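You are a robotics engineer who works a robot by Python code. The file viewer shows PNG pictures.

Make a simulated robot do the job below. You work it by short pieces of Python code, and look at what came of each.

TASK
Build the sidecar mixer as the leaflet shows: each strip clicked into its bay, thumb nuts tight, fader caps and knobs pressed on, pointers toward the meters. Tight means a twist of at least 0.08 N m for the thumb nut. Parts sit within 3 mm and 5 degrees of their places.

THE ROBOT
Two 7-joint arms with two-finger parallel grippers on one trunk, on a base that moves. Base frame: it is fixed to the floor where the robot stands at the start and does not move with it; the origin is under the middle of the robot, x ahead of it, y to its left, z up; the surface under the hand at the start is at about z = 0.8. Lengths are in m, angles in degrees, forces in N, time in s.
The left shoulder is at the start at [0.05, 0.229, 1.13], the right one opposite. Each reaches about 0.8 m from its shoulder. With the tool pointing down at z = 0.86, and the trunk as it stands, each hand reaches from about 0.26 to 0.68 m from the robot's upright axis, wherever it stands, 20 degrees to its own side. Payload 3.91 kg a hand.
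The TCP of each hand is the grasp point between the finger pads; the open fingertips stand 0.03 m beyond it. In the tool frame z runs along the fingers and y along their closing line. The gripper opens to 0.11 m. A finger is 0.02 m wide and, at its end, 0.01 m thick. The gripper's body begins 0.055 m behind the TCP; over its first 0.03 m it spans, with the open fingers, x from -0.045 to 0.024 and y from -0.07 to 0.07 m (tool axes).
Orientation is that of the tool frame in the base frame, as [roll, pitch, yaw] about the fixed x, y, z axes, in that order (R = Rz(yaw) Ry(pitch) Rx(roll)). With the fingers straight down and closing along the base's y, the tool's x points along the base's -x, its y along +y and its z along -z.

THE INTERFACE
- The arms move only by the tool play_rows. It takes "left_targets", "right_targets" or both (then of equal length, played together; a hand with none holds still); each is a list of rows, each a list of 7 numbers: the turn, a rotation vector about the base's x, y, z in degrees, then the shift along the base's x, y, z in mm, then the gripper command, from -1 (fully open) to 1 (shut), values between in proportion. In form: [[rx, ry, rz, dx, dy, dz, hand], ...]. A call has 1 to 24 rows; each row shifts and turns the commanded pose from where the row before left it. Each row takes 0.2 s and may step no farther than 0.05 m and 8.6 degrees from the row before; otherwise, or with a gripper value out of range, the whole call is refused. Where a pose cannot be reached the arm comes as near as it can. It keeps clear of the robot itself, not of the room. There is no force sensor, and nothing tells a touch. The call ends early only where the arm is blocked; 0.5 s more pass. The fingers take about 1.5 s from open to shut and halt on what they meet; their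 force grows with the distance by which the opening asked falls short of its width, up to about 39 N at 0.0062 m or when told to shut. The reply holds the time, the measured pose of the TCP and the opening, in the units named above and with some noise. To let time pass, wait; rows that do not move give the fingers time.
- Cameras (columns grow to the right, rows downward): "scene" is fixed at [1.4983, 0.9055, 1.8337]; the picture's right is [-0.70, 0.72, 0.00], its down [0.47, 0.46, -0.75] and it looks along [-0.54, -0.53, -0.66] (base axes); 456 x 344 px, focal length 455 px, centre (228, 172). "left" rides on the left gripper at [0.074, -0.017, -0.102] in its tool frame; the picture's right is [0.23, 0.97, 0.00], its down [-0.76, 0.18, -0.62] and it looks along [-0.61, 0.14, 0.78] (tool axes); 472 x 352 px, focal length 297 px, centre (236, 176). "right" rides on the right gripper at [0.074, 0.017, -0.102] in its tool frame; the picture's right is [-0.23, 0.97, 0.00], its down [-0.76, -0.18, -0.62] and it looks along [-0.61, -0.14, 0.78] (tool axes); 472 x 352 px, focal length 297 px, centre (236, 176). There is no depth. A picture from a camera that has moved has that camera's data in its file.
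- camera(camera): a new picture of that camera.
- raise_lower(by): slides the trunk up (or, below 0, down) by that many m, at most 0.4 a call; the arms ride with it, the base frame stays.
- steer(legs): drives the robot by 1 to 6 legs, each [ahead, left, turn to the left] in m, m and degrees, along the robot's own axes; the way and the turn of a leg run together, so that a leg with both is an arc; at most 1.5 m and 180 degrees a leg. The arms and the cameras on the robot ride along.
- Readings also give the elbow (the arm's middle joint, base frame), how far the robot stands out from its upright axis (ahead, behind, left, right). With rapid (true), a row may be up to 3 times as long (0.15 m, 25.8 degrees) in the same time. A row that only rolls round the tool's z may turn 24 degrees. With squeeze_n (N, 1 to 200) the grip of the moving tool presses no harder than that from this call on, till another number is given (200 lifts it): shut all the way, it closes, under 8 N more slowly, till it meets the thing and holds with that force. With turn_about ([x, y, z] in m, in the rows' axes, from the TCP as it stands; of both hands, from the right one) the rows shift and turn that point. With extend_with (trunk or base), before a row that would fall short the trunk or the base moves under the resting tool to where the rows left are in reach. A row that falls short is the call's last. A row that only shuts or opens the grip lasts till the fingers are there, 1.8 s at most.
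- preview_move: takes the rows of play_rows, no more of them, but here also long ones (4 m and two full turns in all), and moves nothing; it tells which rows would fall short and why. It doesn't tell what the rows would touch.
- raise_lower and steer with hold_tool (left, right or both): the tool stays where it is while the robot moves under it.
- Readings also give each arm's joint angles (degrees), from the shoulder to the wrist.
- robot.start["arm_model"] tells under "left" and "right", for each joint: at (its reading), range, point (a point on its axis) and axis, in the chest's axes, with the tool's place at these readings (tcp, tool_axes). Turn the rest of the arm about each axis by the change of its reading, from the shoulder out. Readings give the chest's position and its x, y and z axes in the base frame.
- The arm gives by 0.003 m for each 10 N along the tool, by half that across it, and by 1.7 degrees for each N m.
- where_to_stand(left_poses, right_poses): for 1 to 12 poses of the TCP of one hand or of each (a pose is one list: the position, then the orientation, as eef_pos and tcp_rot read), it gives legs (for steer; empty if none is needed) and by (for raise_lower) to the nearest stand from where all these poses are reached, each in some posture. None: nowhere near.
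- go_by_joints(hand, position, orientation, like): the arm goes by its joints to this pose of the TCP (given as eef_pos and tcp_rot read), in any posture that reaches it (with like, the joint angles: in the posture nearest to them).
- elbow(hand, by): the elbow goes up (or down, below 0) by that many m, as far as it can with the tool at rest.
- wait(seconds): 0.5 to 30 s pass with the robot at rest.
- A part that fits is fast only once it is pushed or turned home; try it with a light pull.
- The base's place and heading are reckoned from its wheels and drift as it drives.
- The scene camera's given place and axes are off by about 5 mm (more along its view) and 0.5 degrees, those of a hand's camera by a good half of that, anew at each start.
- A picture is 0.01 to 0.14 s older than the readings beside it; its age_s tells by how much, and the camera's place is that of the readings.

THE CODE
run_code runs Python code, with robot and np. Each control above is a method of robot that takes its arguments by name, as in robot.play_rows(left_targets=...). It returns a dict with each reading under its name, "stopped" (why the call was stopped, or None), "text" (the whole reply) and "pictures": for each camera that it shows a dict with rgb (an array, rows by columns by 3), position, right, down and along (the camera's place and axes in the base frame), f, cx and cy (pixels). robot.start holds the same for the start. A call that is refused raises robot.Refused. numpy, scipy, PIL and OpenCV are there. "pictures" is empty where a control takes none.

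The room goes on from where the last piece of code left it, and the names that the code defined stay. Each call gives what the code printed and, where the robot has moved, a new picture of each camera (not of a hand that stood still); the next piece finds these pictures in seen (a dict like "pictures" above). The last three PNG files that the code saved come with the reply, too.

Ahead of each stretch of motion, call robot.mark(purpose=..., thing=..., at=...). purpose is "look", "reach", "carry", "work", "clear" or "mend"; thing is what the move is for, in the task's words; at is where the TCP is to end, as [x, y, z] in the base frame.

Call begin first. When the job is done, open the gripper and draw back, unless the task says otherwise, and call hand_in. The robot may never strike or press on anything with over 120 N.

Request:
begin()

```text
The code runs in /workdir/runs/start0.
time: 0.0
left_eef_pos: [0.4367, 0.3236, 1.1632]
left_tcp_rot: [180.0, 0.0, 180.0]
left_opening: 0.1101
left_joint angles: [-25.2, 134.6, 37.3, 91.0, 129.5, -92.3, 26.0]
left_elbow: [0.161, 0.4407, 1.3267]
right_eef_pos: [0.408, -0.0848, 1.1727]
right_tcp_rot: [179.9, 0.0, -180.0]
right_opening: 0.1101
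right_joint angles: [108.5, 24.7, -70.6, 92.8, -70.0, 115.2, -104.4]
right_elbow: [0.3216, -0.3391, 1.2295]
trunk travel left (down, up): [-0.35, 0.153]
robot x, y, heading: [-0.0009, 0.0011, -0.1]
stands out: [0.482, 0.295, 0.515, 0.409]
chest position: [0.0001, 0.0002, 1.1293]
chest axes: [[1.0, 0.0, 0.0], [0.0, 1.0, 0.0], [0.0, 0.0, 1.0]]
at 0 s; pictures: scene, right, left
```

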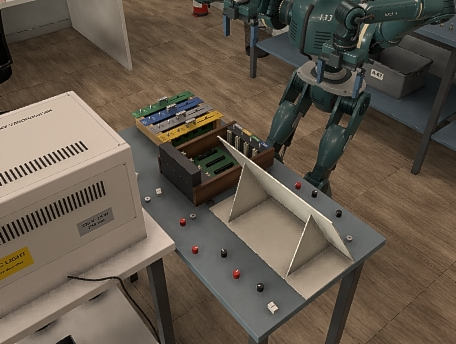

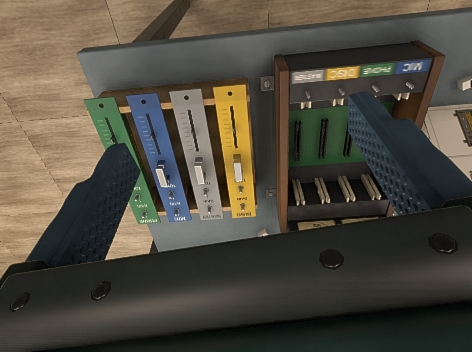

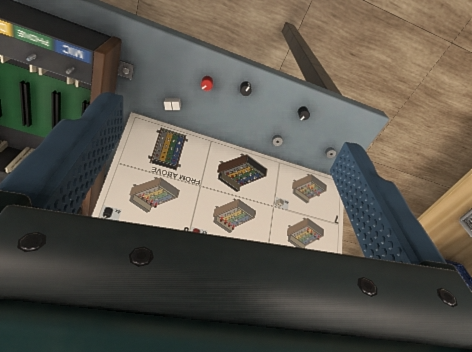

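```python
from PIL import Image
import json
print(robot.start.keys())
P=robot.start['pictures']
for k,v in P.items():
    print(k,{a:(b if a!='rgb' else b.shape) for a,b in v.items()})
def save(img,name,scale=3,box=None):
    im=Image.fromarray(np.asarray(img).astype(np.uint8))
    if box: im=im.crop(box)
    im=im.resize((int(im.width*scale),int(im.height*scale)),Image.LANCZOS)
    im.save(name)
save(P['scene']['rgb'],'s.png',4,(100,70,400,344))
save(P['left']['rgb'],'l.png',3)
save(P['right']['rgb'],'r.png',3)
print(robot.start['arm_model'])
print([m for m in dir(robot) if not m.startswith('_')])
```

```text
dict_keys(['stopped', 'text', 'time', 'left_eef_pos', 'left_tcp_rot', 'left_opening', 'left_joint angles', 'left_elbow', 'right_eef_pos', 'right_tcp_rot', 'right_opening', 'right_joint angles', 'right_elbow', 'trunk travel left (down, up)', 'robot x, y, heading', 'stands out', 'chest position', 'chest axes', 'pictures', 'arm_model'])
scene {'position': array([1.4983, 0.9055, 1.8337]), 'right': array([-0.6971,  0.717 ,  0.    ]), 'down': array([ 0.4708,  0.4577, -0.7543]), 'along': array([-0.5408, -0.5258, -0.6566]), 'f': 455.3, 'cx': 228.0, 'cy': 172.0, 'age_s': 0.046, 'rgb': (344, 456, 3)}
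right {'position': array([ 0.3328, -0.0691,  1.2766]), 'right': array([0.2279, 0.9737, 0.0011]), 'down': array([ 0.7611, -0.1789,  0.6235]), 'along': array([ 0.6072, -0.1413, -0.7818]), 'f': 297.4, 'cx': 236.0, 'cy': 176.0, 'age_s': 0.026, 'rgb': (352, 472, 3)}
left {'position': array([0.3621, 0.3082, 1.2646]), 'right': array([-2.285e-01,  9.735e-01,  1.000e-04]), 'down': array([0.7617, 0.1787, 0.6227]), 'along': array([ 0.6063,  0.1423, -0.7825]), 'f': 297.4, 'cx': 236.0, 'cy': 176.0, 'age_s': 0.024, 'rgb': (352, 472, 3)}
{'left': {'at': [-25.22, 134.57, 37.31, 90.98, 129.49, -92.33, 25.99], 'range': [[-66.0, 170.0], [-23.0, 147.0], [-147.0, 147.0], [2.0, 144.0], [-164.0, 164.0], [-115.0, 115.0], [-172.0, 172.0]], 'point': [[0.05, 0.1646, 0.0], [0.05, 0.229, 0.0], [0.0778, 0.2953, 0.059], [0.1608, 0.4414, 0.1978], [0.2533, 0.4135, 0.2145], [0.4366, 0.3242, 0.2228], [0.4366, 0.3243, 0.1678]], 'axis': [[0.0, -1.0, 0.0], [0.9046, 0.0, -0.4262], [-0.299, -0.7125, -0.6348], [0.3068, 0.5582, -0.7709], [-0.8984, 0.4374, -0.0408], [-0.4377, -0.8991, -0.0002], [-0.0003, -0.0001, 1.0]], 'slides': [False, False, False, False, False, False, False], 'tcp': [0.4366, 0.3243, 0.0328], 'tool_axes': [[-1.0, -0.0005, -0.0003], [-0.0005, 1.0, 0.0001], [0.0003, 0.0001, -1.0]]}, 'right': {'at': [108.54, 24.69, -70.62, 92.8, -69.95, 115.16, -104.4], 'range': [[-66.0, 170.0], [-23.0, 147.0], [-147.0, 147.0], [2.0, 144.0], [-164.0, 164.0], [-115.0, 115.0], [-172.0, 172.0]], 'point': [[0.05, -0.1646, 0.0], [0.05, -0.229, 0.0], [0.1301, -0.2678, 0.0269], [0.3224, -0.3413, 0.0983], [0.3615, -0.2647, 0.1454], [0.4076, -0.0859, 0.2321], [0.4076, -0.0859, 0.1771]], 'axis': [[0.0, -1.0, 0.0], [0.3179, 0.0, -0.9481], [0.8615, -0.4177, 0.2888], [-0.4313, -0.3015, 0.8504], [0.2256, 0.8765, 0.4252], [-0.9685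, 0.2492, 0.0003], [-0.0003, 0.0, -1.0]], 'slides': [False, False, False, False, False, False, False], 'tcp': [0.4075, -0.0859, 0.0421], 'tool_axes': [[-1.0, 0.0005, 0.0003], [0.0005, 1.0, 0.0], [-0.0003, 0.0, -1.0]]}}
['Refused', 'start']
at 0 s; pictures: s.png, l.png, r.png
```

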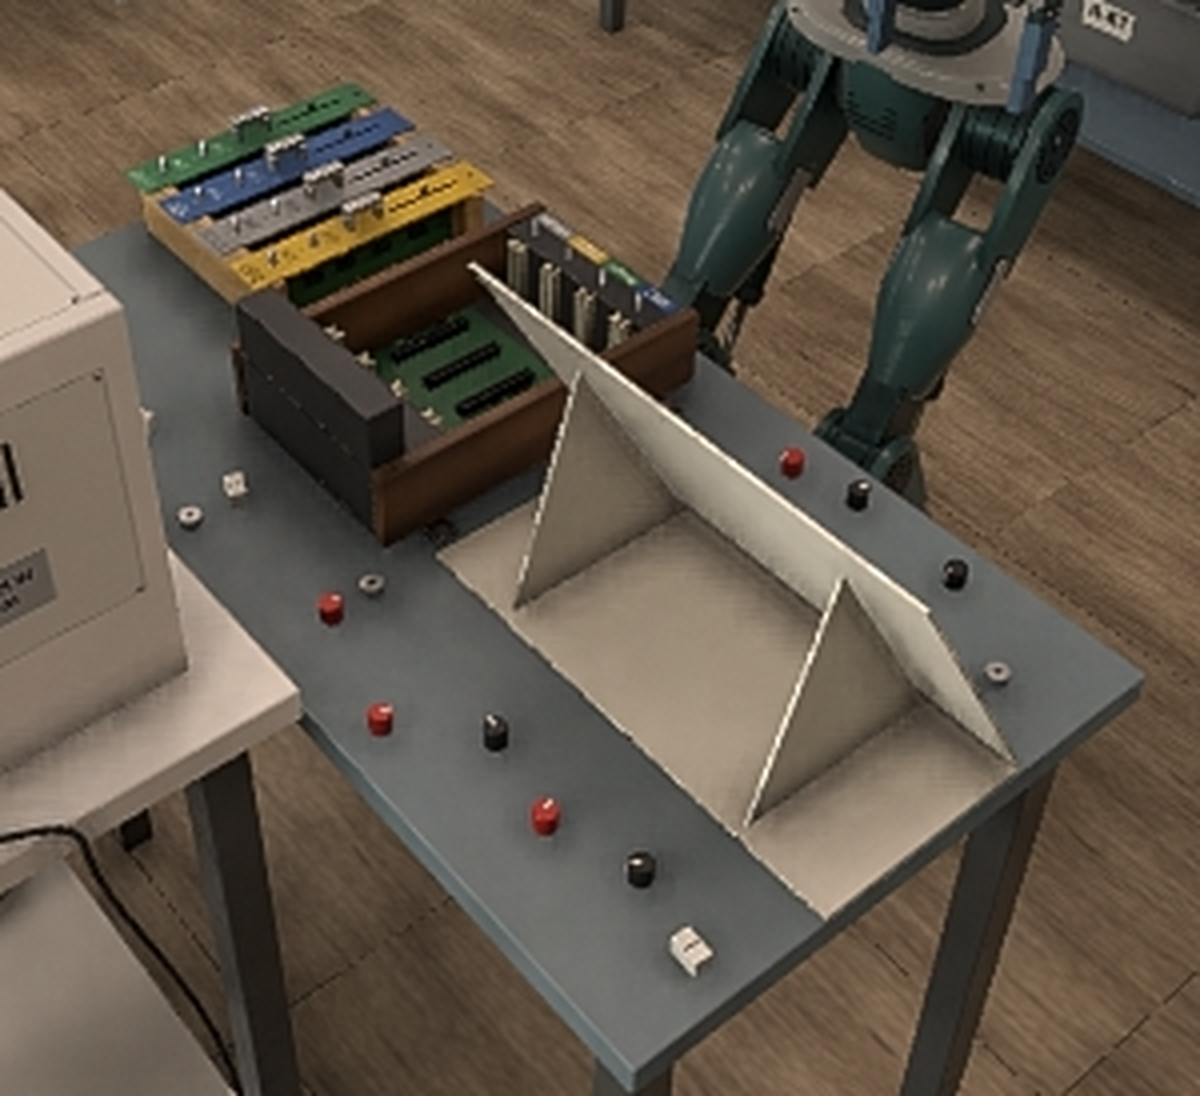

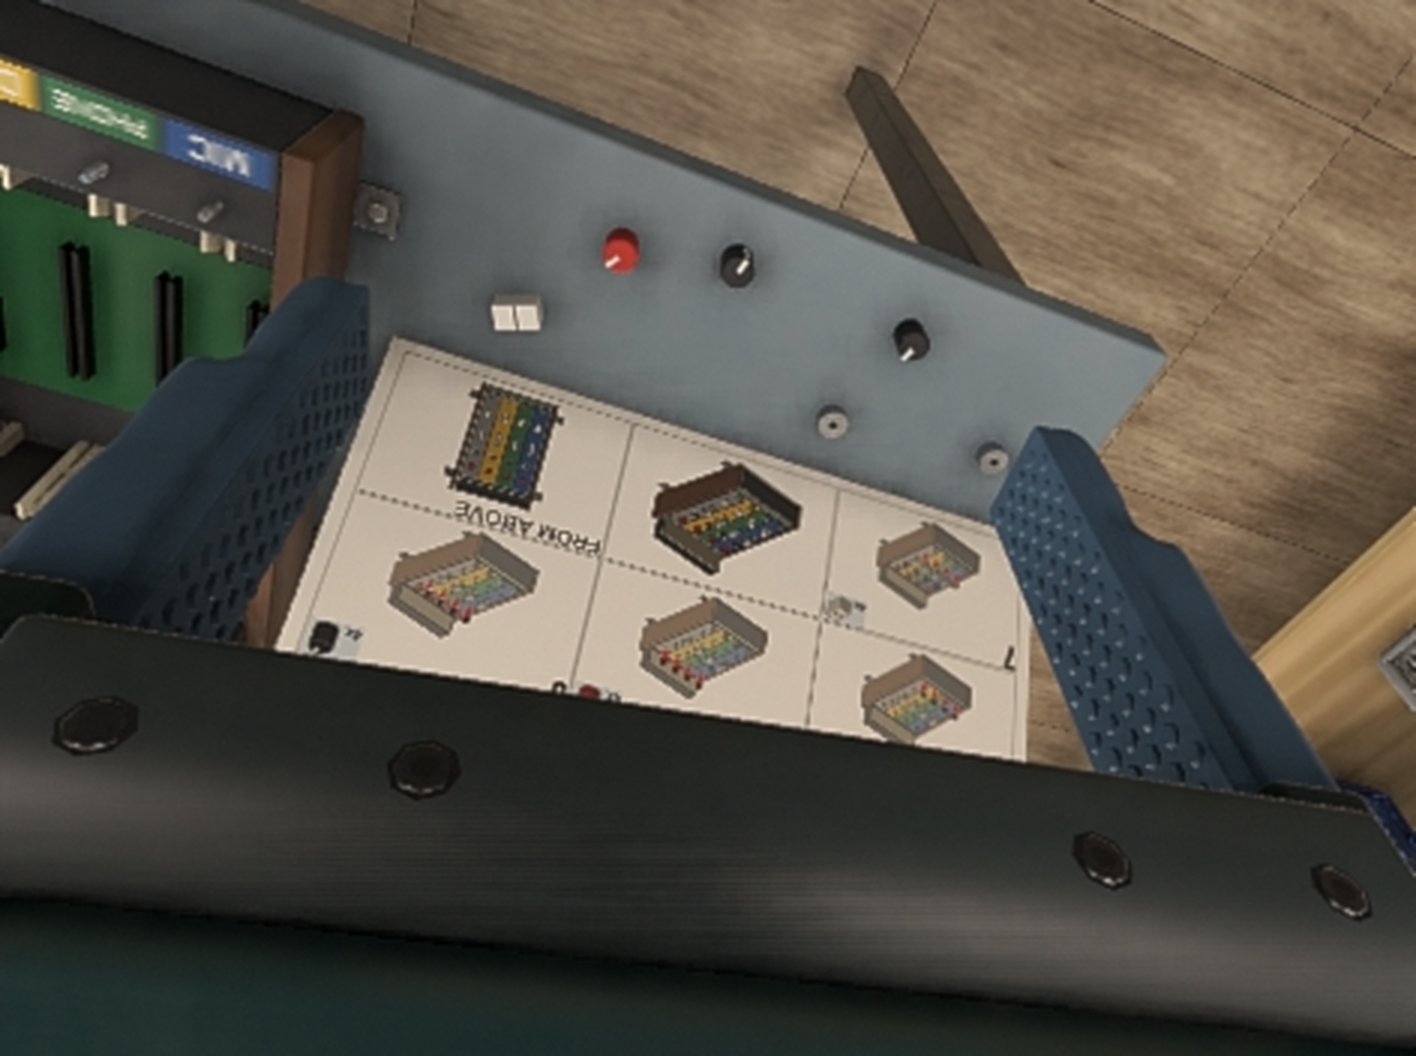

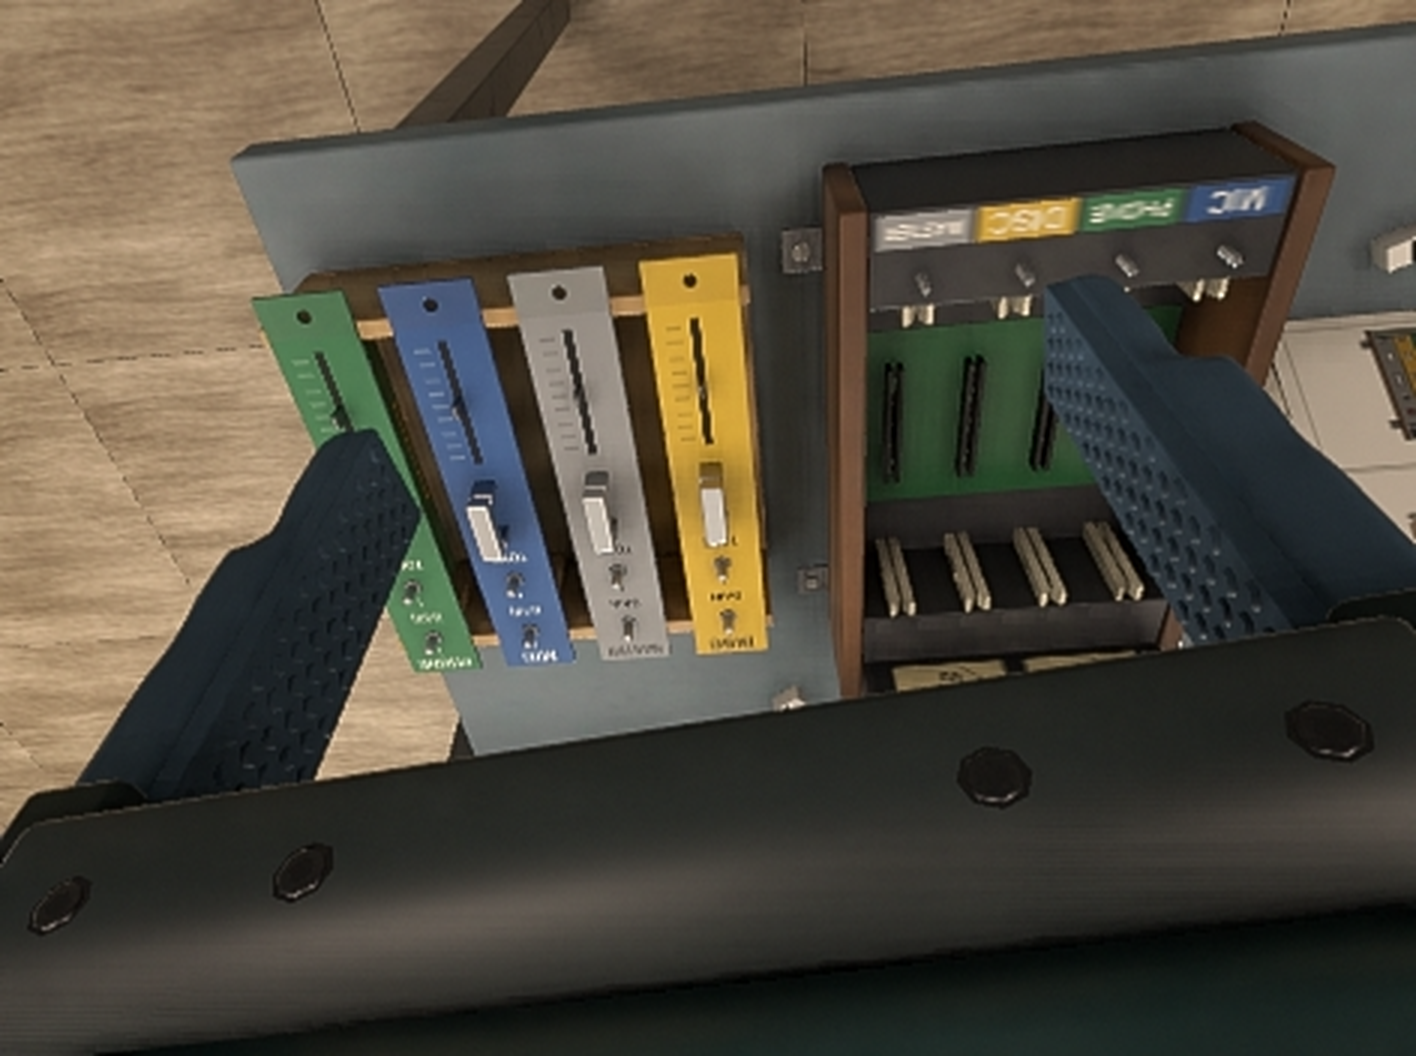

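```python
import cv2, time
from scipy.spatial.transform import Rotation as Rot
np.set_printoptions(precision=4,suppress=True,linewidth=150)
def ray(c,u,v):
    d=np.array(c['along'])+np.array(c['right'])*(u-c['cx'])/c['f']+np.array(c['down'])*(v-c['cy'])/c['f']
    return np.array(c['position']),d/np.linalg.norm(d)
def onz(c,u,v,z):
    o,d=ray(c,u,v); return o+d*(z-o[2])/d[2]
def proj(c,p):
    q=np.array(p)-c['position']; w=q@np.array(c['along'])
    return np.stack([c['cx']+c['f']*(q@np.array(c['right']))/w, c['cy']+c['f']*(q@np.array(c['down']))/w],-1)
def tri(*obs):
    A=np.zeros((3,3));b=np.zeros(3)
    for c,u,v in obs:
        o,d=ray(c,u,v);M=np.eye(3)-np.outer(d,d);A+=M;b+=M@o
    p=np.linalg.solve(A,b)
    return p,[np.round(proj(c,p)-[u,v],1) for c,u,v in obs]
S,L,R_=P['scene'],P['left'],P['right']
def s4(x,y): return (S,100+x/4,70+y/4)
def l3(x,y): return (L,x/3,y/3)
def r3(x,y): return (R_,x/3,y/3)
print('red',tri(s4(792,461),l3(621,252)))
print('blk',tri(s4(858,493),l3(738,266)))
print('blk',tri(s4(955,573),l3(911,342)))
print('nut',tri(s4(997,672),l3(993,460)))
print('table corner',tri(s4(1143,677),l3(1166,356)))
print('leaflet corner',tri(s4(1015,762),l3(1030,535)))
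print('stud mic',tri(l3(200,216),r3(1238,262),s4(638,290)))
print('stud phone',tri(l3(85,178),r3(1135,271),s4(602,268)))
print('case corner',tri(l3(330,155),r3(1335,170),s4(695,313)))
print('yel corner',tri(r3(737,253),s4(494,181)))
print('yel corner',tri(r3(639,262),s4(466,162)))
print('green corner',tri(r3(253,298),s4(350,85)))
print('green corner',tri(r3(416,672),s4(126,172)))
for n,p in dict(red=(330,607),nut=(371,583),nut2=(190,516),cap=(234,484),cap2=(146,420),red2=(380,717),blk=(495,732),red3=(545,816),blk2=(640,868),cap3=(690,950),tc=(634,1070),lf1=(440,555),lf2=(825,915),lf3=(1015,765)).items():
    print(n,onz(*s4(*p),0.805))
import os; print(os.listdir('.'))
```

```text
red (array([0.5446, 0.3028, 0.8139]), [array([0.5, 0.2]), array([-1.2,  0.3])])
blk (array([0.5378, 0.3641, 0.814 ]), [array([0.4, 0.1]), array([-0.9,  0.2])])
blk (array([0.558 , 0.4695, 0.8131]), [array([0.1, 0. ]), array([-0.3,  0.1])])
nut (array([0.6209, 0.5476, 0.8127]), [array([-0.,  0.]), array([-0.1,  0. ])])
table corner (array([0.5384, 0.6224, 0.7988]), [array([-0.2,  0. ]), array([ 0.4, -0.1])])
leaflet corner (array([0.6757, 0.6002, 0.8048]), [array([0.3, 0. ]), array([-0.4,  0. ])])
stud mic (array([0.5389, 0.1265, 0.8912]), [array([-3.7,  0.2]), array([0.1, 0.3]), array([0.9, 0.9])])
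stud phone (array([0.5342, 0.0818, 0.889 ]), [array([-3.4,  0.3]), array([-0.7,  0.8]), array([1.1, 0.8])])
case corner (array([0.5112, 0.1711, 0.8737]), [array([-6.2,  2.5]), array([ 0.4, -1.6]), array([1.7, 1.2])])
yel corner (array([ 0.4904, -0.0939,  0.8776]), [array([-1.4,  1.7]), array([0.8, 0.2])])
yel corner (array([ 0.4844, -0.1385,  0.8755]), [array([-0.9,  1.1]), array([0.5, 0.2])])
green corner (array([ 0.4616, -0.3279,  0.8691]), [array([-1.4,  1.4]), array([0.5, 0.4])])
green corner (array([ 0.7196, -0.3579,  0.875 ]), [array([-0.3,  0.3]), array([0.1, 0.1])])
red [0.9141 0.1435 0.805 ]
nut [0.8752 0.1474 0.805 ]
nut2 [ 0.9268 -0.0119  0.805 ]
cap [ 0.8782 -0.0157  0.805 ]
cap2 [ 0.8801 -0.1315  0.805 ]
red2 [0.9602 0.2498 0.805 ]
blk [0.9122 0.3187 0.805 ]
red3 [0.9401 0.3943 0.805 ]
blk2 [0.9265 0.4686 0.805 ]
cap3 [0.9509 0.5325 0.805 ]
tc [1.0381 0.5613 0.805 ]
lf1 [0.8169 0.164  0.805 ]
lf2 [0.8697 0.5789 0.805 ]
lf3 [0.6786 0.6011 0.805 ]
['now.json', '.link', 'r.png', '.new', '.mark', 's.png', '.shown', 'l.png', 'printed.txt', 'pics']
at 0 s; pictures: none, as the robot has not moved
```

```python
A=onz(*l3(395,338),0.804); B=np.array([0.6757,0.6002,0.804])
print(A,B,np.linalg.norm(B-A))
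ew=(B-A)/np.linalg.norm(B-A); print(ew, np.degrees(np.arctan2(-ew[0],ew[1])))
def onplane(c,u,v,p0,n):
    o,d=ray(c,u,v); return o+d*((p0-o)@n)/(d@n)
T1=onplane(*s4(470,265),A,ew); T2=onplane(*s4(927,608),B,ew)
print(T1,T2,np.linalg.norm(T1-A),np.linalg.norm(T2-B))
eu=((T1-A)+(T2-B))/2; H=np.linalg.norm(eu); eu/=H
print(eu,np.degrees(np.arcsin(eu[2])))
def rectify(c,p0,e1,e2,w,h,res=0.0003):
    # output image: columns along e1, rows along e2
    a=np.arange(0,w,res);b=np.arange(0,h,res)
    G=p0+a[None,:,None]*e1+b[:,None,None]*e2
    uv=proj(c,G).astype(np.float32)
    return cv2.remap(np.asarray(c['rgb']).astype(np.uint8),uv[...,0]-0.5,uv[...,1]-0.5,cv2.INTER_CUBIC)
def avg(cam,n=6):
    ims=[robot.camera(camera=cam)['pictures'][cam] for _ in range(n)]
    c=dict(ims[-1]); c['rgb']=np.mean([np.asarray(i['rgb']).astype(float) for i in ims],0).round().astype(np.uint8)
    for k in ['position','right','down','along']: c[k]=np.mean([i[k] for i in ims],0)
    return c
L0=avg('left');R0=avg('right');S0=avg('scene')
save(rectify(L0,B+eu*H-(-ew)*0.01,-ew,-eu,0.45,H+0.01),'leaf.png',1)
save(S0['rgb'],'s.png',3)
print(robot.camera(camera='scene')['text'])
```

```text
[0.626  0.1888 0.804 ] [0.6757 0.6002 0.804 ] 0.4144192951797232
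[0.12   0.9928 0.    ] -6.8932762556594165
[0.7836 0.1697 1.0736] [0.8267 0.5819 1.0673] 0.31290745996605185 0.30403080029085283
[ 0.5003 -0.0605  0.8637] 59.739781131125504
taken
at 0 s; pictures: leaf.png, s.png
```

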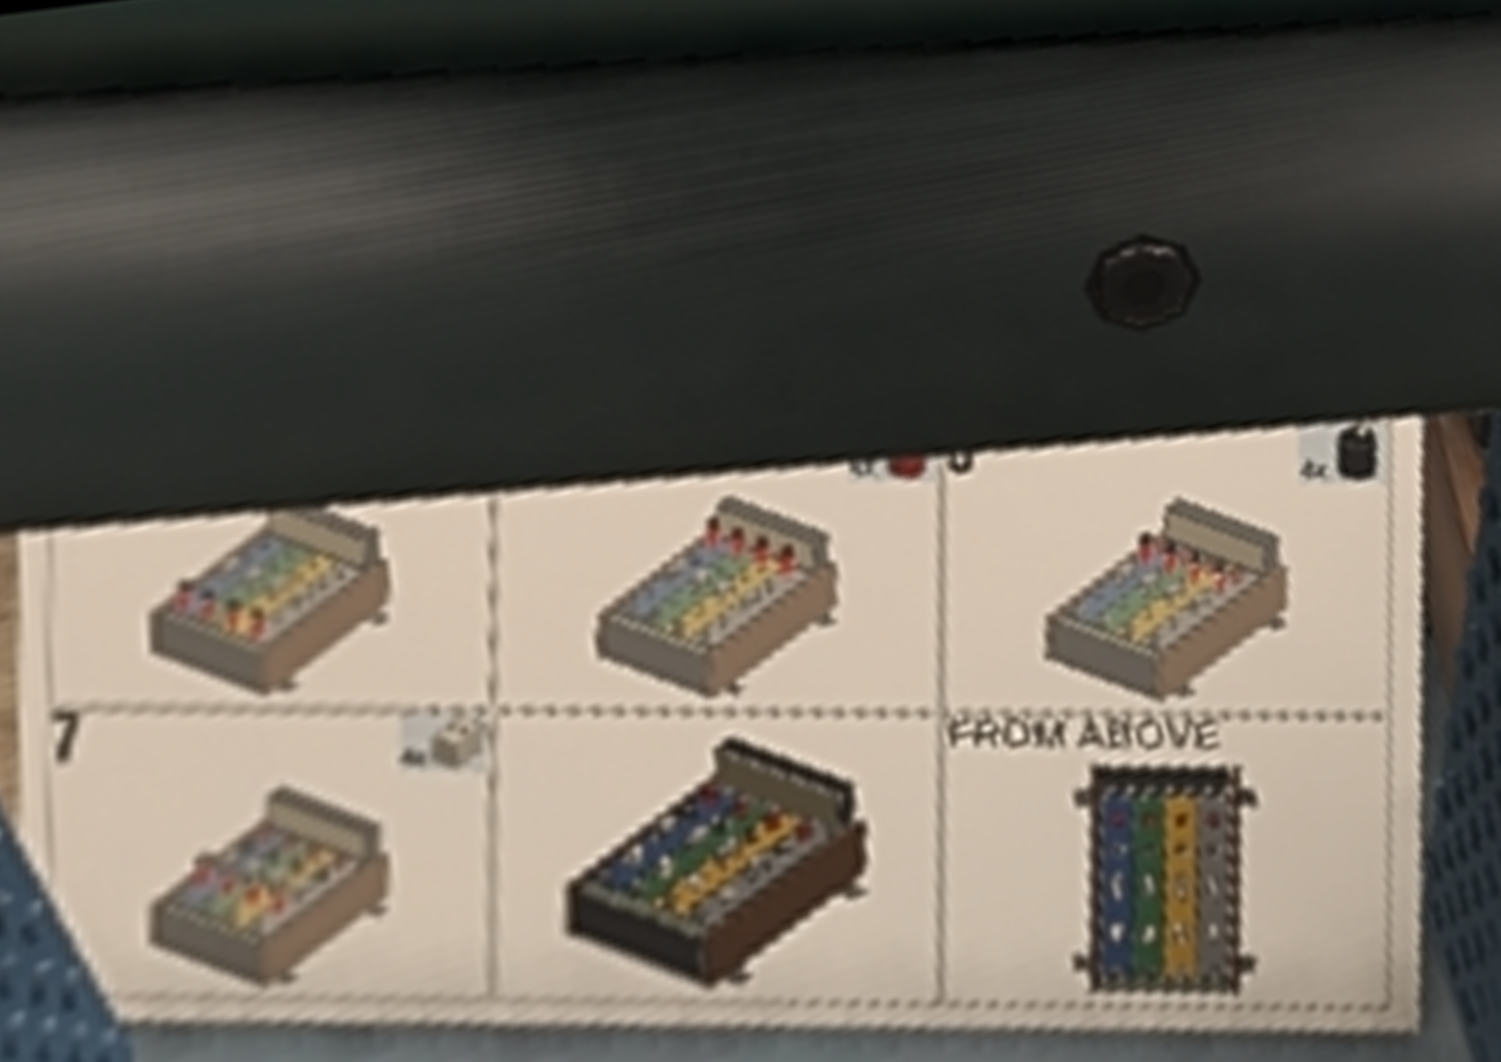

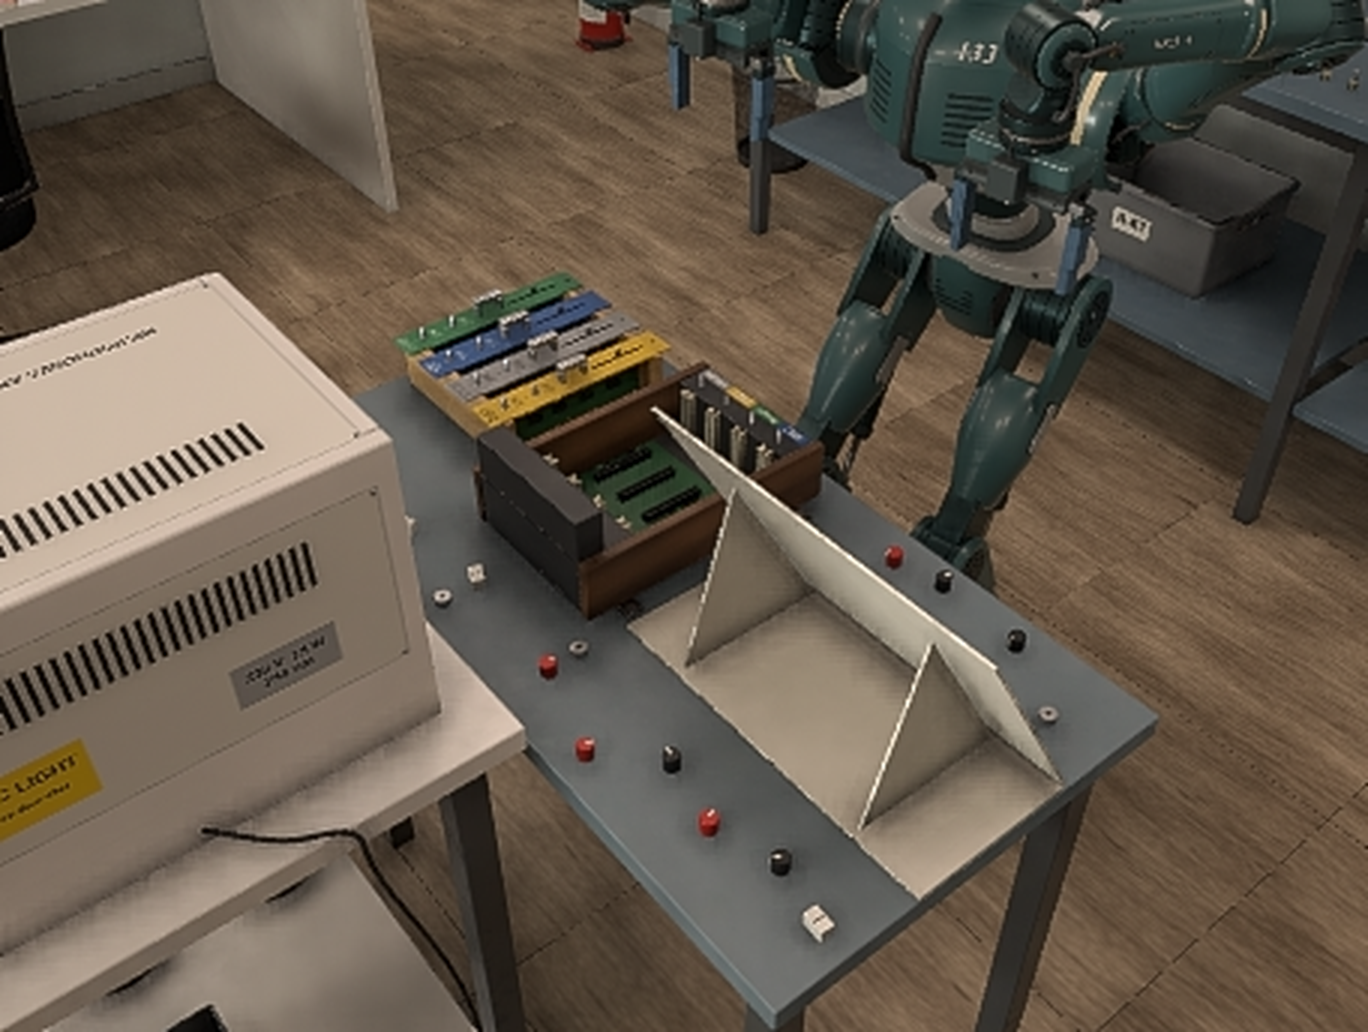

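```python
def RR(rpy): return Rot.from_euler('xyz',rpy,degrees=True).as_matrix()
def rpy(R): return Rot.from_matrix(R).as_euler('xyz',degrees=True)
def Rz(a): return Rot.from_euler('z',a,degrees=True).as_matrix()
def Rv(v,a): v=np.array(v,float); return Rot.from_rotvec(v/np.linalg.norm(v)*np.radians(a)).as_matrix()
DOWN=np.diag([-1.,1,-1])
st=dict(robot.start)
CMD={h:[np.array(st[h+'_eef_pos']),RR(st[h+'_tcp_rot']),-1.0] for h in ('left','right')}
def upd(r):
    global st
    st=r; return r
def meas(h): return np.array(st[h+'_eef_pos']),RR(st[h+'_tcp_rot'])
def sync(h=None):
    for k in ([h] if h else ['left','right']):
        p,R=meas(k); CMD[k][0]=p; CMD[k][1]=R
def gval(w): return float(np.clip(1-2*w/0.11,-1,1))
def seg_rows(p0,R0,g0,p1,R1,g1,step=0.04,astep=7.5,n=None):
    rv=Rot.from_matrix(R1@R0.T).as_rotvec(degrees=True); d=np.array(p1)-p0
    if n is None: n=int(max(1,np.ceil(np.linalg.norm(d)/step-1e-6),np.ceil(np.linalg.norm(rv)/astep-1e-6)))
    return [list(map(float,np.r_[rv/n,d*1000/n,g1])) for i in range(n)]
def plan(h,wps,step=0.04,astep=7.5):
    p,R,g=CMD[h]; rows=[]
    for w in wps:
        p1=np.array(w['p'],float) if w.get('p') is not None else p
        R1=w['R'] if w.get('R') is not None else R
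        g1=w.get('g',g)
        rows+=seg_rows(p,R,g,p1,R1,g1,w.get('step',step),w.get('astep',astep),w.get('n'))
        p,R,g=p1,R1,g1
    return rows
def apply(h,rows):
    for r in rows:
        CMD[h][0]=CMD[h][0]+np.array(r[3:6])/1000
        CMD[h][1]=Rot.from_rotvec(r[:3],degrees=True).as_matrix()@CMD[h][1]
        CMD[h][2]=r[6]
def report(h):
    p,R=meas(h)
    print(h,'t',st['time'],'pos',p,'rpy',np.round(rpy(R),1),'open',st[h+'_opening'],'err mm',np.round((p-CMD[h][0])*1000,1),'deg',np.round(Rot.from_matrix(R@CMD[h][1].T).as_rotvec(degrees=True),2),'q',st[h+'_joint angles'],'stopped',st['stopped'])
def play(left=None,right=None,quiet=False,**kw):
    n=max(len(left or []),len(right or []))
    rows={}
    for h,r in (('left',left),('right',right)):
        if r: rows[h]=r+[[0,0,0,0,0,0,r[-1][6]]]*(n-len(r))
    for i in range(0,n,24):
        r=upd(robot.play_rows(**{h+'_targets':v[i:i+24] for h,v in rows.items()},**kw))
        for h,v in rows.items(): apply(h,v[i:i+24])
        if r['stopped']:
            print('STOPPED',r['text']); break
    if not quiet:
        for h in rows: report(h)
    return r
def go(h,wps,step=0.04,astep=7.5,**kw):
    return play(**{h:plan(h,wps,step,astep)},**kw)
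def prev(h,wps,step=0.04,astep=7.5):
    rows=plan(h,wps,step,astep)
    r=robot.preview_move(**{h+'_targets':rows[:24]}); print(len(rows),r['text'])
# camera mounts in tool frame
CT={}
for h in ('left','right'):
    p,R=meas(h); c=P[h]
    CT[h]=(R.T@(c['position']-p),R.T@np.stack([c['right'],c['down'],c['along']],1))
    print(CT[h])
n=np.cross(eu,ew); n/=np.linalg.norm(n); 
if n[0]>0:n=-n
tgt=(A+B)/2+eu*0.235
C=tgt+0.31*n
al=Rv(ew,-17)@(-n); print(al)
Rc=np.stack([ew,np.cross(al,ew),al],1)
Rt=Rc@CT['left'][1].T; pt=C-Rt@CT['left'][0]
print(pt,rpy(Rt))
prev('left',[dict(p=pt,R=Rt)])
```

```text
(array([ 0.0746, -0.0154, -0.1014]), array([[ 0.2285, -0.7617, -0.6063],
       [ 0.9735,  0.1787,  0.1423],
       [-0.0001, -0.6227,  0.7825]]))
(array([ 0.0752,  0.0159, -0.1039]), array([[-0.2279, -0.7611, -0.6072],
       [ 0.9737, -0.1778, -0.1427],
       [ 0.0006, -0.6238,  0.7816]]))
[ 0.9663 -0.1168 -0.2294]
[0.624  0.3957 1.1306] [169.8029  37.0407 156.4741]
6 every row is in reach
at 0 s; pictures: scene
```

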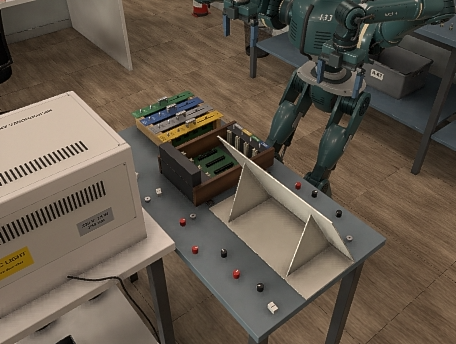

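```python
for i in range(4):
    r=robot.camera(camera='left'); print({k:v for k,v in r.items() if k!='pictures'}, r['pictures']['left']['position'], r['pictures']['left']['along'])
robot.mark(purpose='look',thing='leaflet',at=list(map(float,pt)))
r=go('left',[dict(p=pt,R=Rt)])
print(r['text'])
L1=avg('left')
save(rectify(L1,B+eu*H+ew*0.01,-ew,-eu,0.44,0.2),'leaf.png',1)
save(L1['rgb'][::-1,::-1],'l.png',3)
```

```text
{'stopped': None, 'text': 'taken', 'taken': ''} [0.3621 0.3082 1.2646] [ 0.6063  0.1423 -0.7825]
{'stopped': None, 'text': 'taken', 'taken': ''} [0.3621 0.3082 1.2646] [ 0.6063  0.1423 -0.7825]
{'stopped': None, 'text': 'taken', 'taken': ''} [0.3621 0.3082 1.2646] [ 0.6063  0.1423 -0.7825]
{'stopped': None, 'text': 'taken', 'taken': ''} [0.3621 0.3082 1.2646] [ 0.6063  0.1423 -0.7825]
left t 1.8 pos [0.6249 0.3962 1.1301] rpy [169.6  37.1 156.4] open 0.1101 err mm [ 0.9  0.5 -0.5] deg [ 0.12 -0.12  0.05] q [-45.3, 130.5, 44.3, 72.9, 114.4, -52.2, -6.7] stopped None
time: 1.8
left_eef_pos: [0.6249, 0.3962, 1.1301]
left_tcp_rot: [169.6, 37.1, 156.4]
left_opening: 0.1101
left_joint angles: [-45.3, 130.5, 44.3, 72.9, 114.4, -52.2, -6.7]
left_elbow: [0.2113, 0.4532, 1.2688]
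right_eef_pos: [0.4079, -0.0849, 1.1728]
right_tcp_rot: [179.9, 0.0, -180.0]
right_opening: 0.1101
right_joint angles: [108.5, 24.7, -70.6, 92.8, -70.0, 115.2, -104.4]
right_elbow: [0.3216, -0.3391, 1.2295]
left joints allow a turn about the tool's z of: [170.0, -190.0]
trunk travel left (down, up): [-0.35, 0.153]
robot x, y, heading: [-0.0009, 0.0011, -0.1]
stands out: [0.669, 0.295, 0.526, 0.409]
chest position: [-0.0001, 0.0001, 1.1293]
chest axes: [[1.0, 0.0, 0.0002], [0.0, 1.0, 0.0001], [-0.0002, -0.0001, 1.0]]
at 2 s; pictures: scene, left, leaf.png, l.png
```

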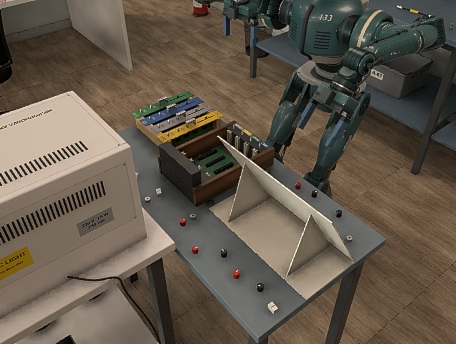

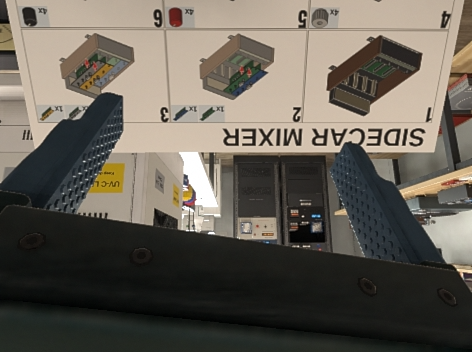

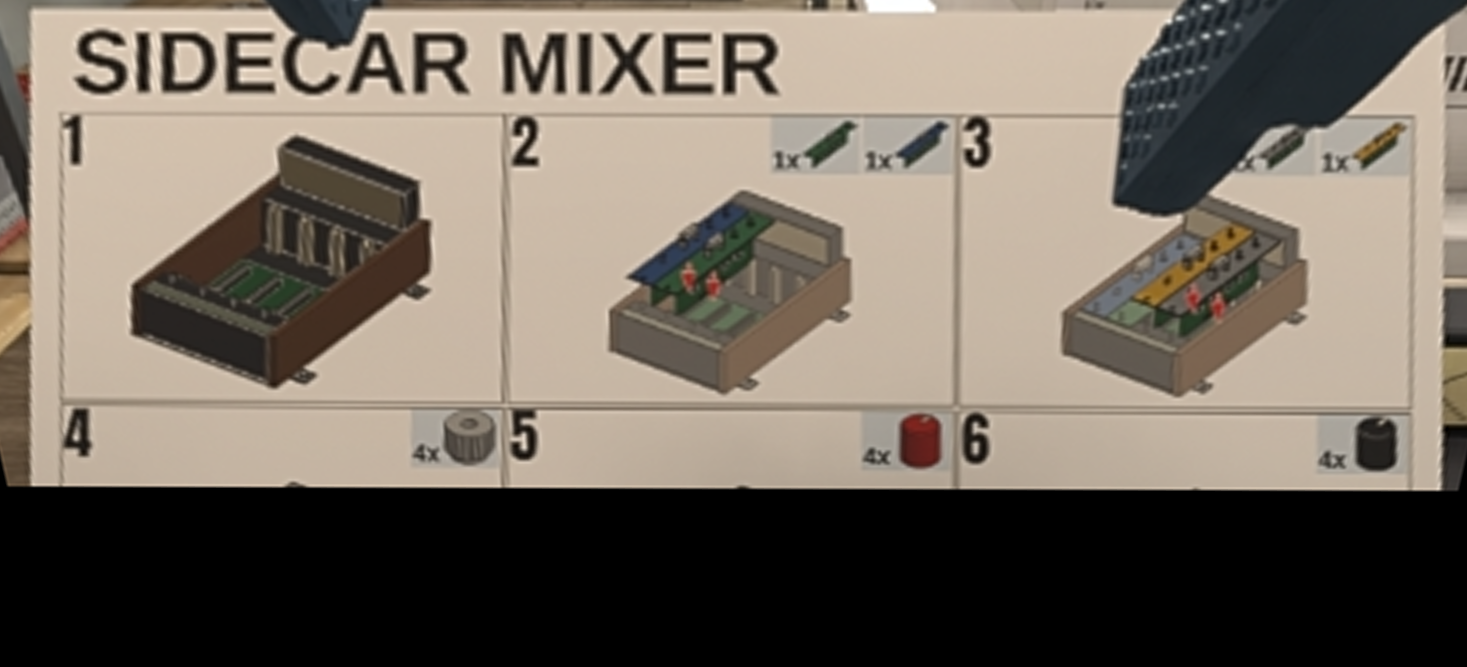

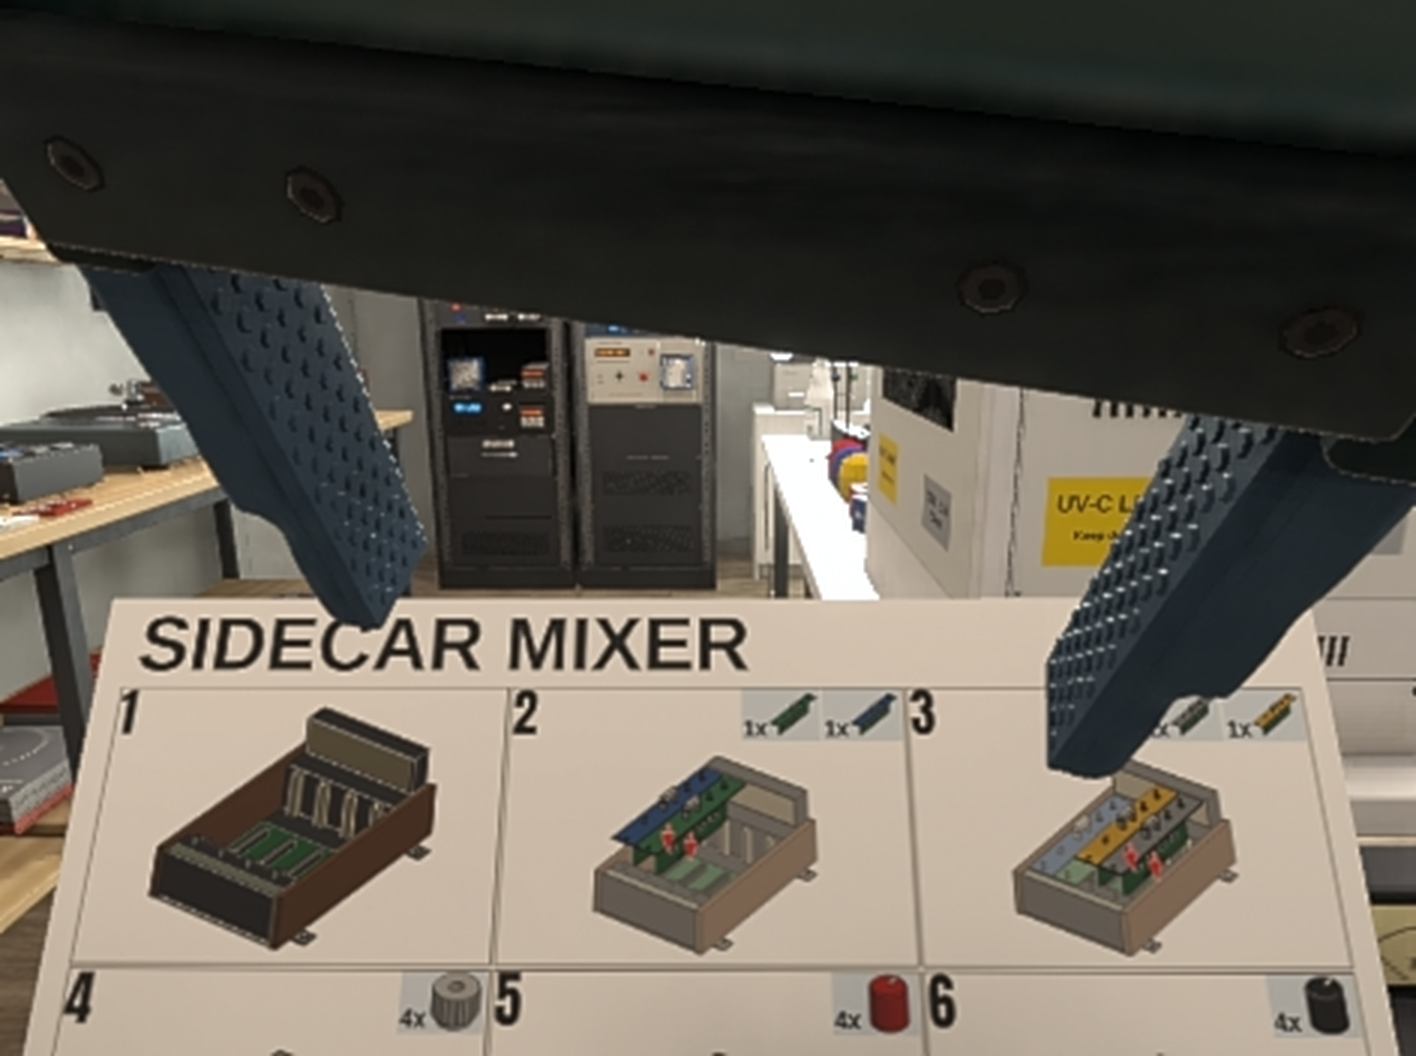

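```python
def f3(c,x,y): return (c,472-x/3,352-y/3)
def s3(x,y): return (S0,x/3,y/3)
O=np.array([0.5384,0.6224,0]); TH=-6.9; RT=Rz(TH)
def toT(p): return RT.T@(np.array(p)-O)
def frT(p): return RT@np.array(p,float)+O
for z in (0.8,0.9):
  print('z',z)
  for q in [(0,555),(225,497),(410,420)]: print('bench',toT(onz(*f3(L1,*q),z)))
  for q in [(765,435),(815,597)]: print('white',toT(onz(*f3(L1,*q),z)))
  for q in [(525,725),(0,960),(425,620),(439,713)]: print('white S',toT(onz(*s3(*q),z)))
for z in (0.15,0.25,0.8):
  for q in [(1255,655),(1416,510)]: print('shelf',z,toT(onz(*l3(*q),z)))
  for q in [(0,935),(55,890)]: print('shelf L1',z,toT(onz(*f3(L1,*q),z)))
p,e=tri(s3(233,672),f3(L1,925,477)); print('label',toT(p),e)
p,e=tri(s3(333,622),f3(L1,950,495)); print('label',toT(p),e)
p,e=tri(s3(345,657),f3(L1,950,548)); print('label',toT(p),e)
for q in [(1245,520),(758,232),(392,210)]: print('floor',toT(onz(*s3(*q),0)))
print('leg',toT(onz(*l3(860,70),0)), toT(onz(*r3(550,0),0)))
print('robot',toT([0,0,0]))
print('racks',toT(onz(*f3(L1,440,590),0)),toT(onz(*f3(L1,715,590),0)))
```

```text
z 0.8
bench [1.3685 0.9103 0.8   ]
bench [1.8434 0.8009 0.8   ]
bench [3.3213 0.8865 0.8   ]
white [ 2.8617 -0.4061  0.8   ]
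white [ 1.1385 -0.3614  0.8   ]
white S [ 0.4904 -0.3828  0.8   ]
white S [ 0.9763 -0.4466  0.8   ]
white S [ 0.4922 -0.5695  0.8   ]
white S [ 0.548 -0.449  0.8  ]
z 0.9
bench [0.9904 0.6017 0.9   ]
bench [1.3351 0.5223 0.9   ]
bench [2.4075 0.5844 0.9   ]
white [ 2.074  -0.3536  0.9   ]
white [ 0.8236 -0.3211  0.9   ]
white S [ 0.5319 -0.3074  0.9   ]
white S [ 0.9707 -0.365   0.9   ]
white S [ 0.5335 -0.476   0.9   ]
white S [ 0.5839 -0.3672  0.9   ]
shelf 0.15 [0.6316 0.9972 0.15  ]
shelf 0.15 [0.2794 1.0042 0.15  ]
shelf L1 0.15 [1.3089 0.9828 0.15  ]
shelf L1 0.15 [1.4312 0.9764 0.15  ]
shelf 0.25 [0.5626 0.8779 0.25  ]
shelf 0.25 [0.242  0.8842 0.25  ]
shelf L1 0.25 [1.1789 0.8647 0.25  ]
shelf L1 0.25 [1.2892 0.859  0.25  ]
shelf 0.8 [0.1832 0.2214 0.8   ]
shelf 0.8 [0.0364 0.2243 0.8   ]
shelf L1 0.8 [0.4642 0.2156 0.8   ]
shelf L1 0.8 [0.5082 0.2133 0.8   ]
label [ 0.7357 -0.3992  1.0329] [array([-0.3, -0.6]), array([ 0.5, -0.4])]
label [ 0.6485 -0.3972  1.0347] [array([-0.2, -0.5]), array([ 0.4, -0.4])]
label [ 0.6458 -0.3976  0.9931] [array([-0.5, -1.1]), array([ 1. , -0.9])]
floor [-1.2858 -0.5152  0.    ]
floor [-1.2885 -2.0222  0.    ]
floor [-0.5843 -2.7463  0.    ]
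leg [ 0.0338 -0.0623  0.    ] [ 0.0349 -0.9246  0.    ]
robot [-0.4597 -0.6826  0.    ]
racks [3.7719 0.9611 0.    ] [ 3.7629 -0.2546  0.    ]
at 2 s; pictures: none, as the robot has not moved
```

```python
def pose(pT,yaw=0): return list(map(float,np.r_[frT(pT),rpy(Rz(TH+yaw)@DOWN)]))
def wts(**k):
    r=robot.where_to_stand(**k); print(r['text'])
    return r
for pT in [(0.462,-0.583,0.83),(0.391,-0.432,0.83),(0.43,-0.706,0.83),(0.464,-0.319,0.83),(0.426,-0.178,0.83),(0.42,-0.04,0.83)]:
    print(pT,frT(pT))
    wts(right_poses=[pose(pT)]); wts(left_poses=[pose(pT)])
p,R=meas('left'); print(R.T@(L1['position']-p), R.T@L1['along'])
S1=avg('scene',8)
save(S1['rgb'],'s.png',6,(240,0,420,220))
```

```text
(0.462, -0.583, 0.83) [ 0.927  -0.0119  0.83  ]
legs: [[0.225, 0.075, 0.0], [0.0, 0.0, 60.0]]
by: 0.0
legs: [[0.225, 0.0, 0.0], [0.0, 0.0, -60.0]]
by: -0.1
(0.391, -0.432, 0.83) [0.8747 0.1466 0.83  ]
legs: [[0.3, 0.225, 0.0], [0.0, 0.0, 15.0]]
by: -0.1
legs: [[0.3, 0.075, 0.0], [0.0, 0.0, -15.0]]
by: -0.1
(0.43, -0.706, 0.83) [ 0.8805 -0.1301  0.83  ]
legs: [[0.225, 0.0, 0.0], [0.0, 0.0, 30.0]]
by: -0.1
legs: [[0.225, 0.0, 0.0], [0.0, 0.0, -60.0]]
by: -0.1
(0.464, -0.319, 0.83) [0.9607 0.25   0.83  ]
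legs: [[0.225, 0.3, 0.0], [0.0, 0.0, 60.0]]
by: -0.1
legs: [[0.225, 0.15, 0.0], [0.0, 0.0, -60.0]]
by: -0.1
(0.426, -0.178, 0.83) [0.9399 0.3945 0.83  ]
legs: [[0.225, 0.45, 0.0], [0.0, 0.0, 60.0]]
by: -0.1
legs: [[0.3, 0.225, 0.0], [0.0, 0.0, -30.0]]
by: -0.1
(0.42, -0.04, 0.83) [0.9506 0.5322 0.83  ]
legs: [[0.45, 0.9, 0.0]]
by: 0.0
legs: [[0.3, 0.3, 0.0], [0.0, 0.0, -30.0]]
by: -0.1
[ 0.0727 -0.0173 -0.1029] [-0.6068  0.1384  0.7827]
at 2 s; pictures: scene, s.png
```

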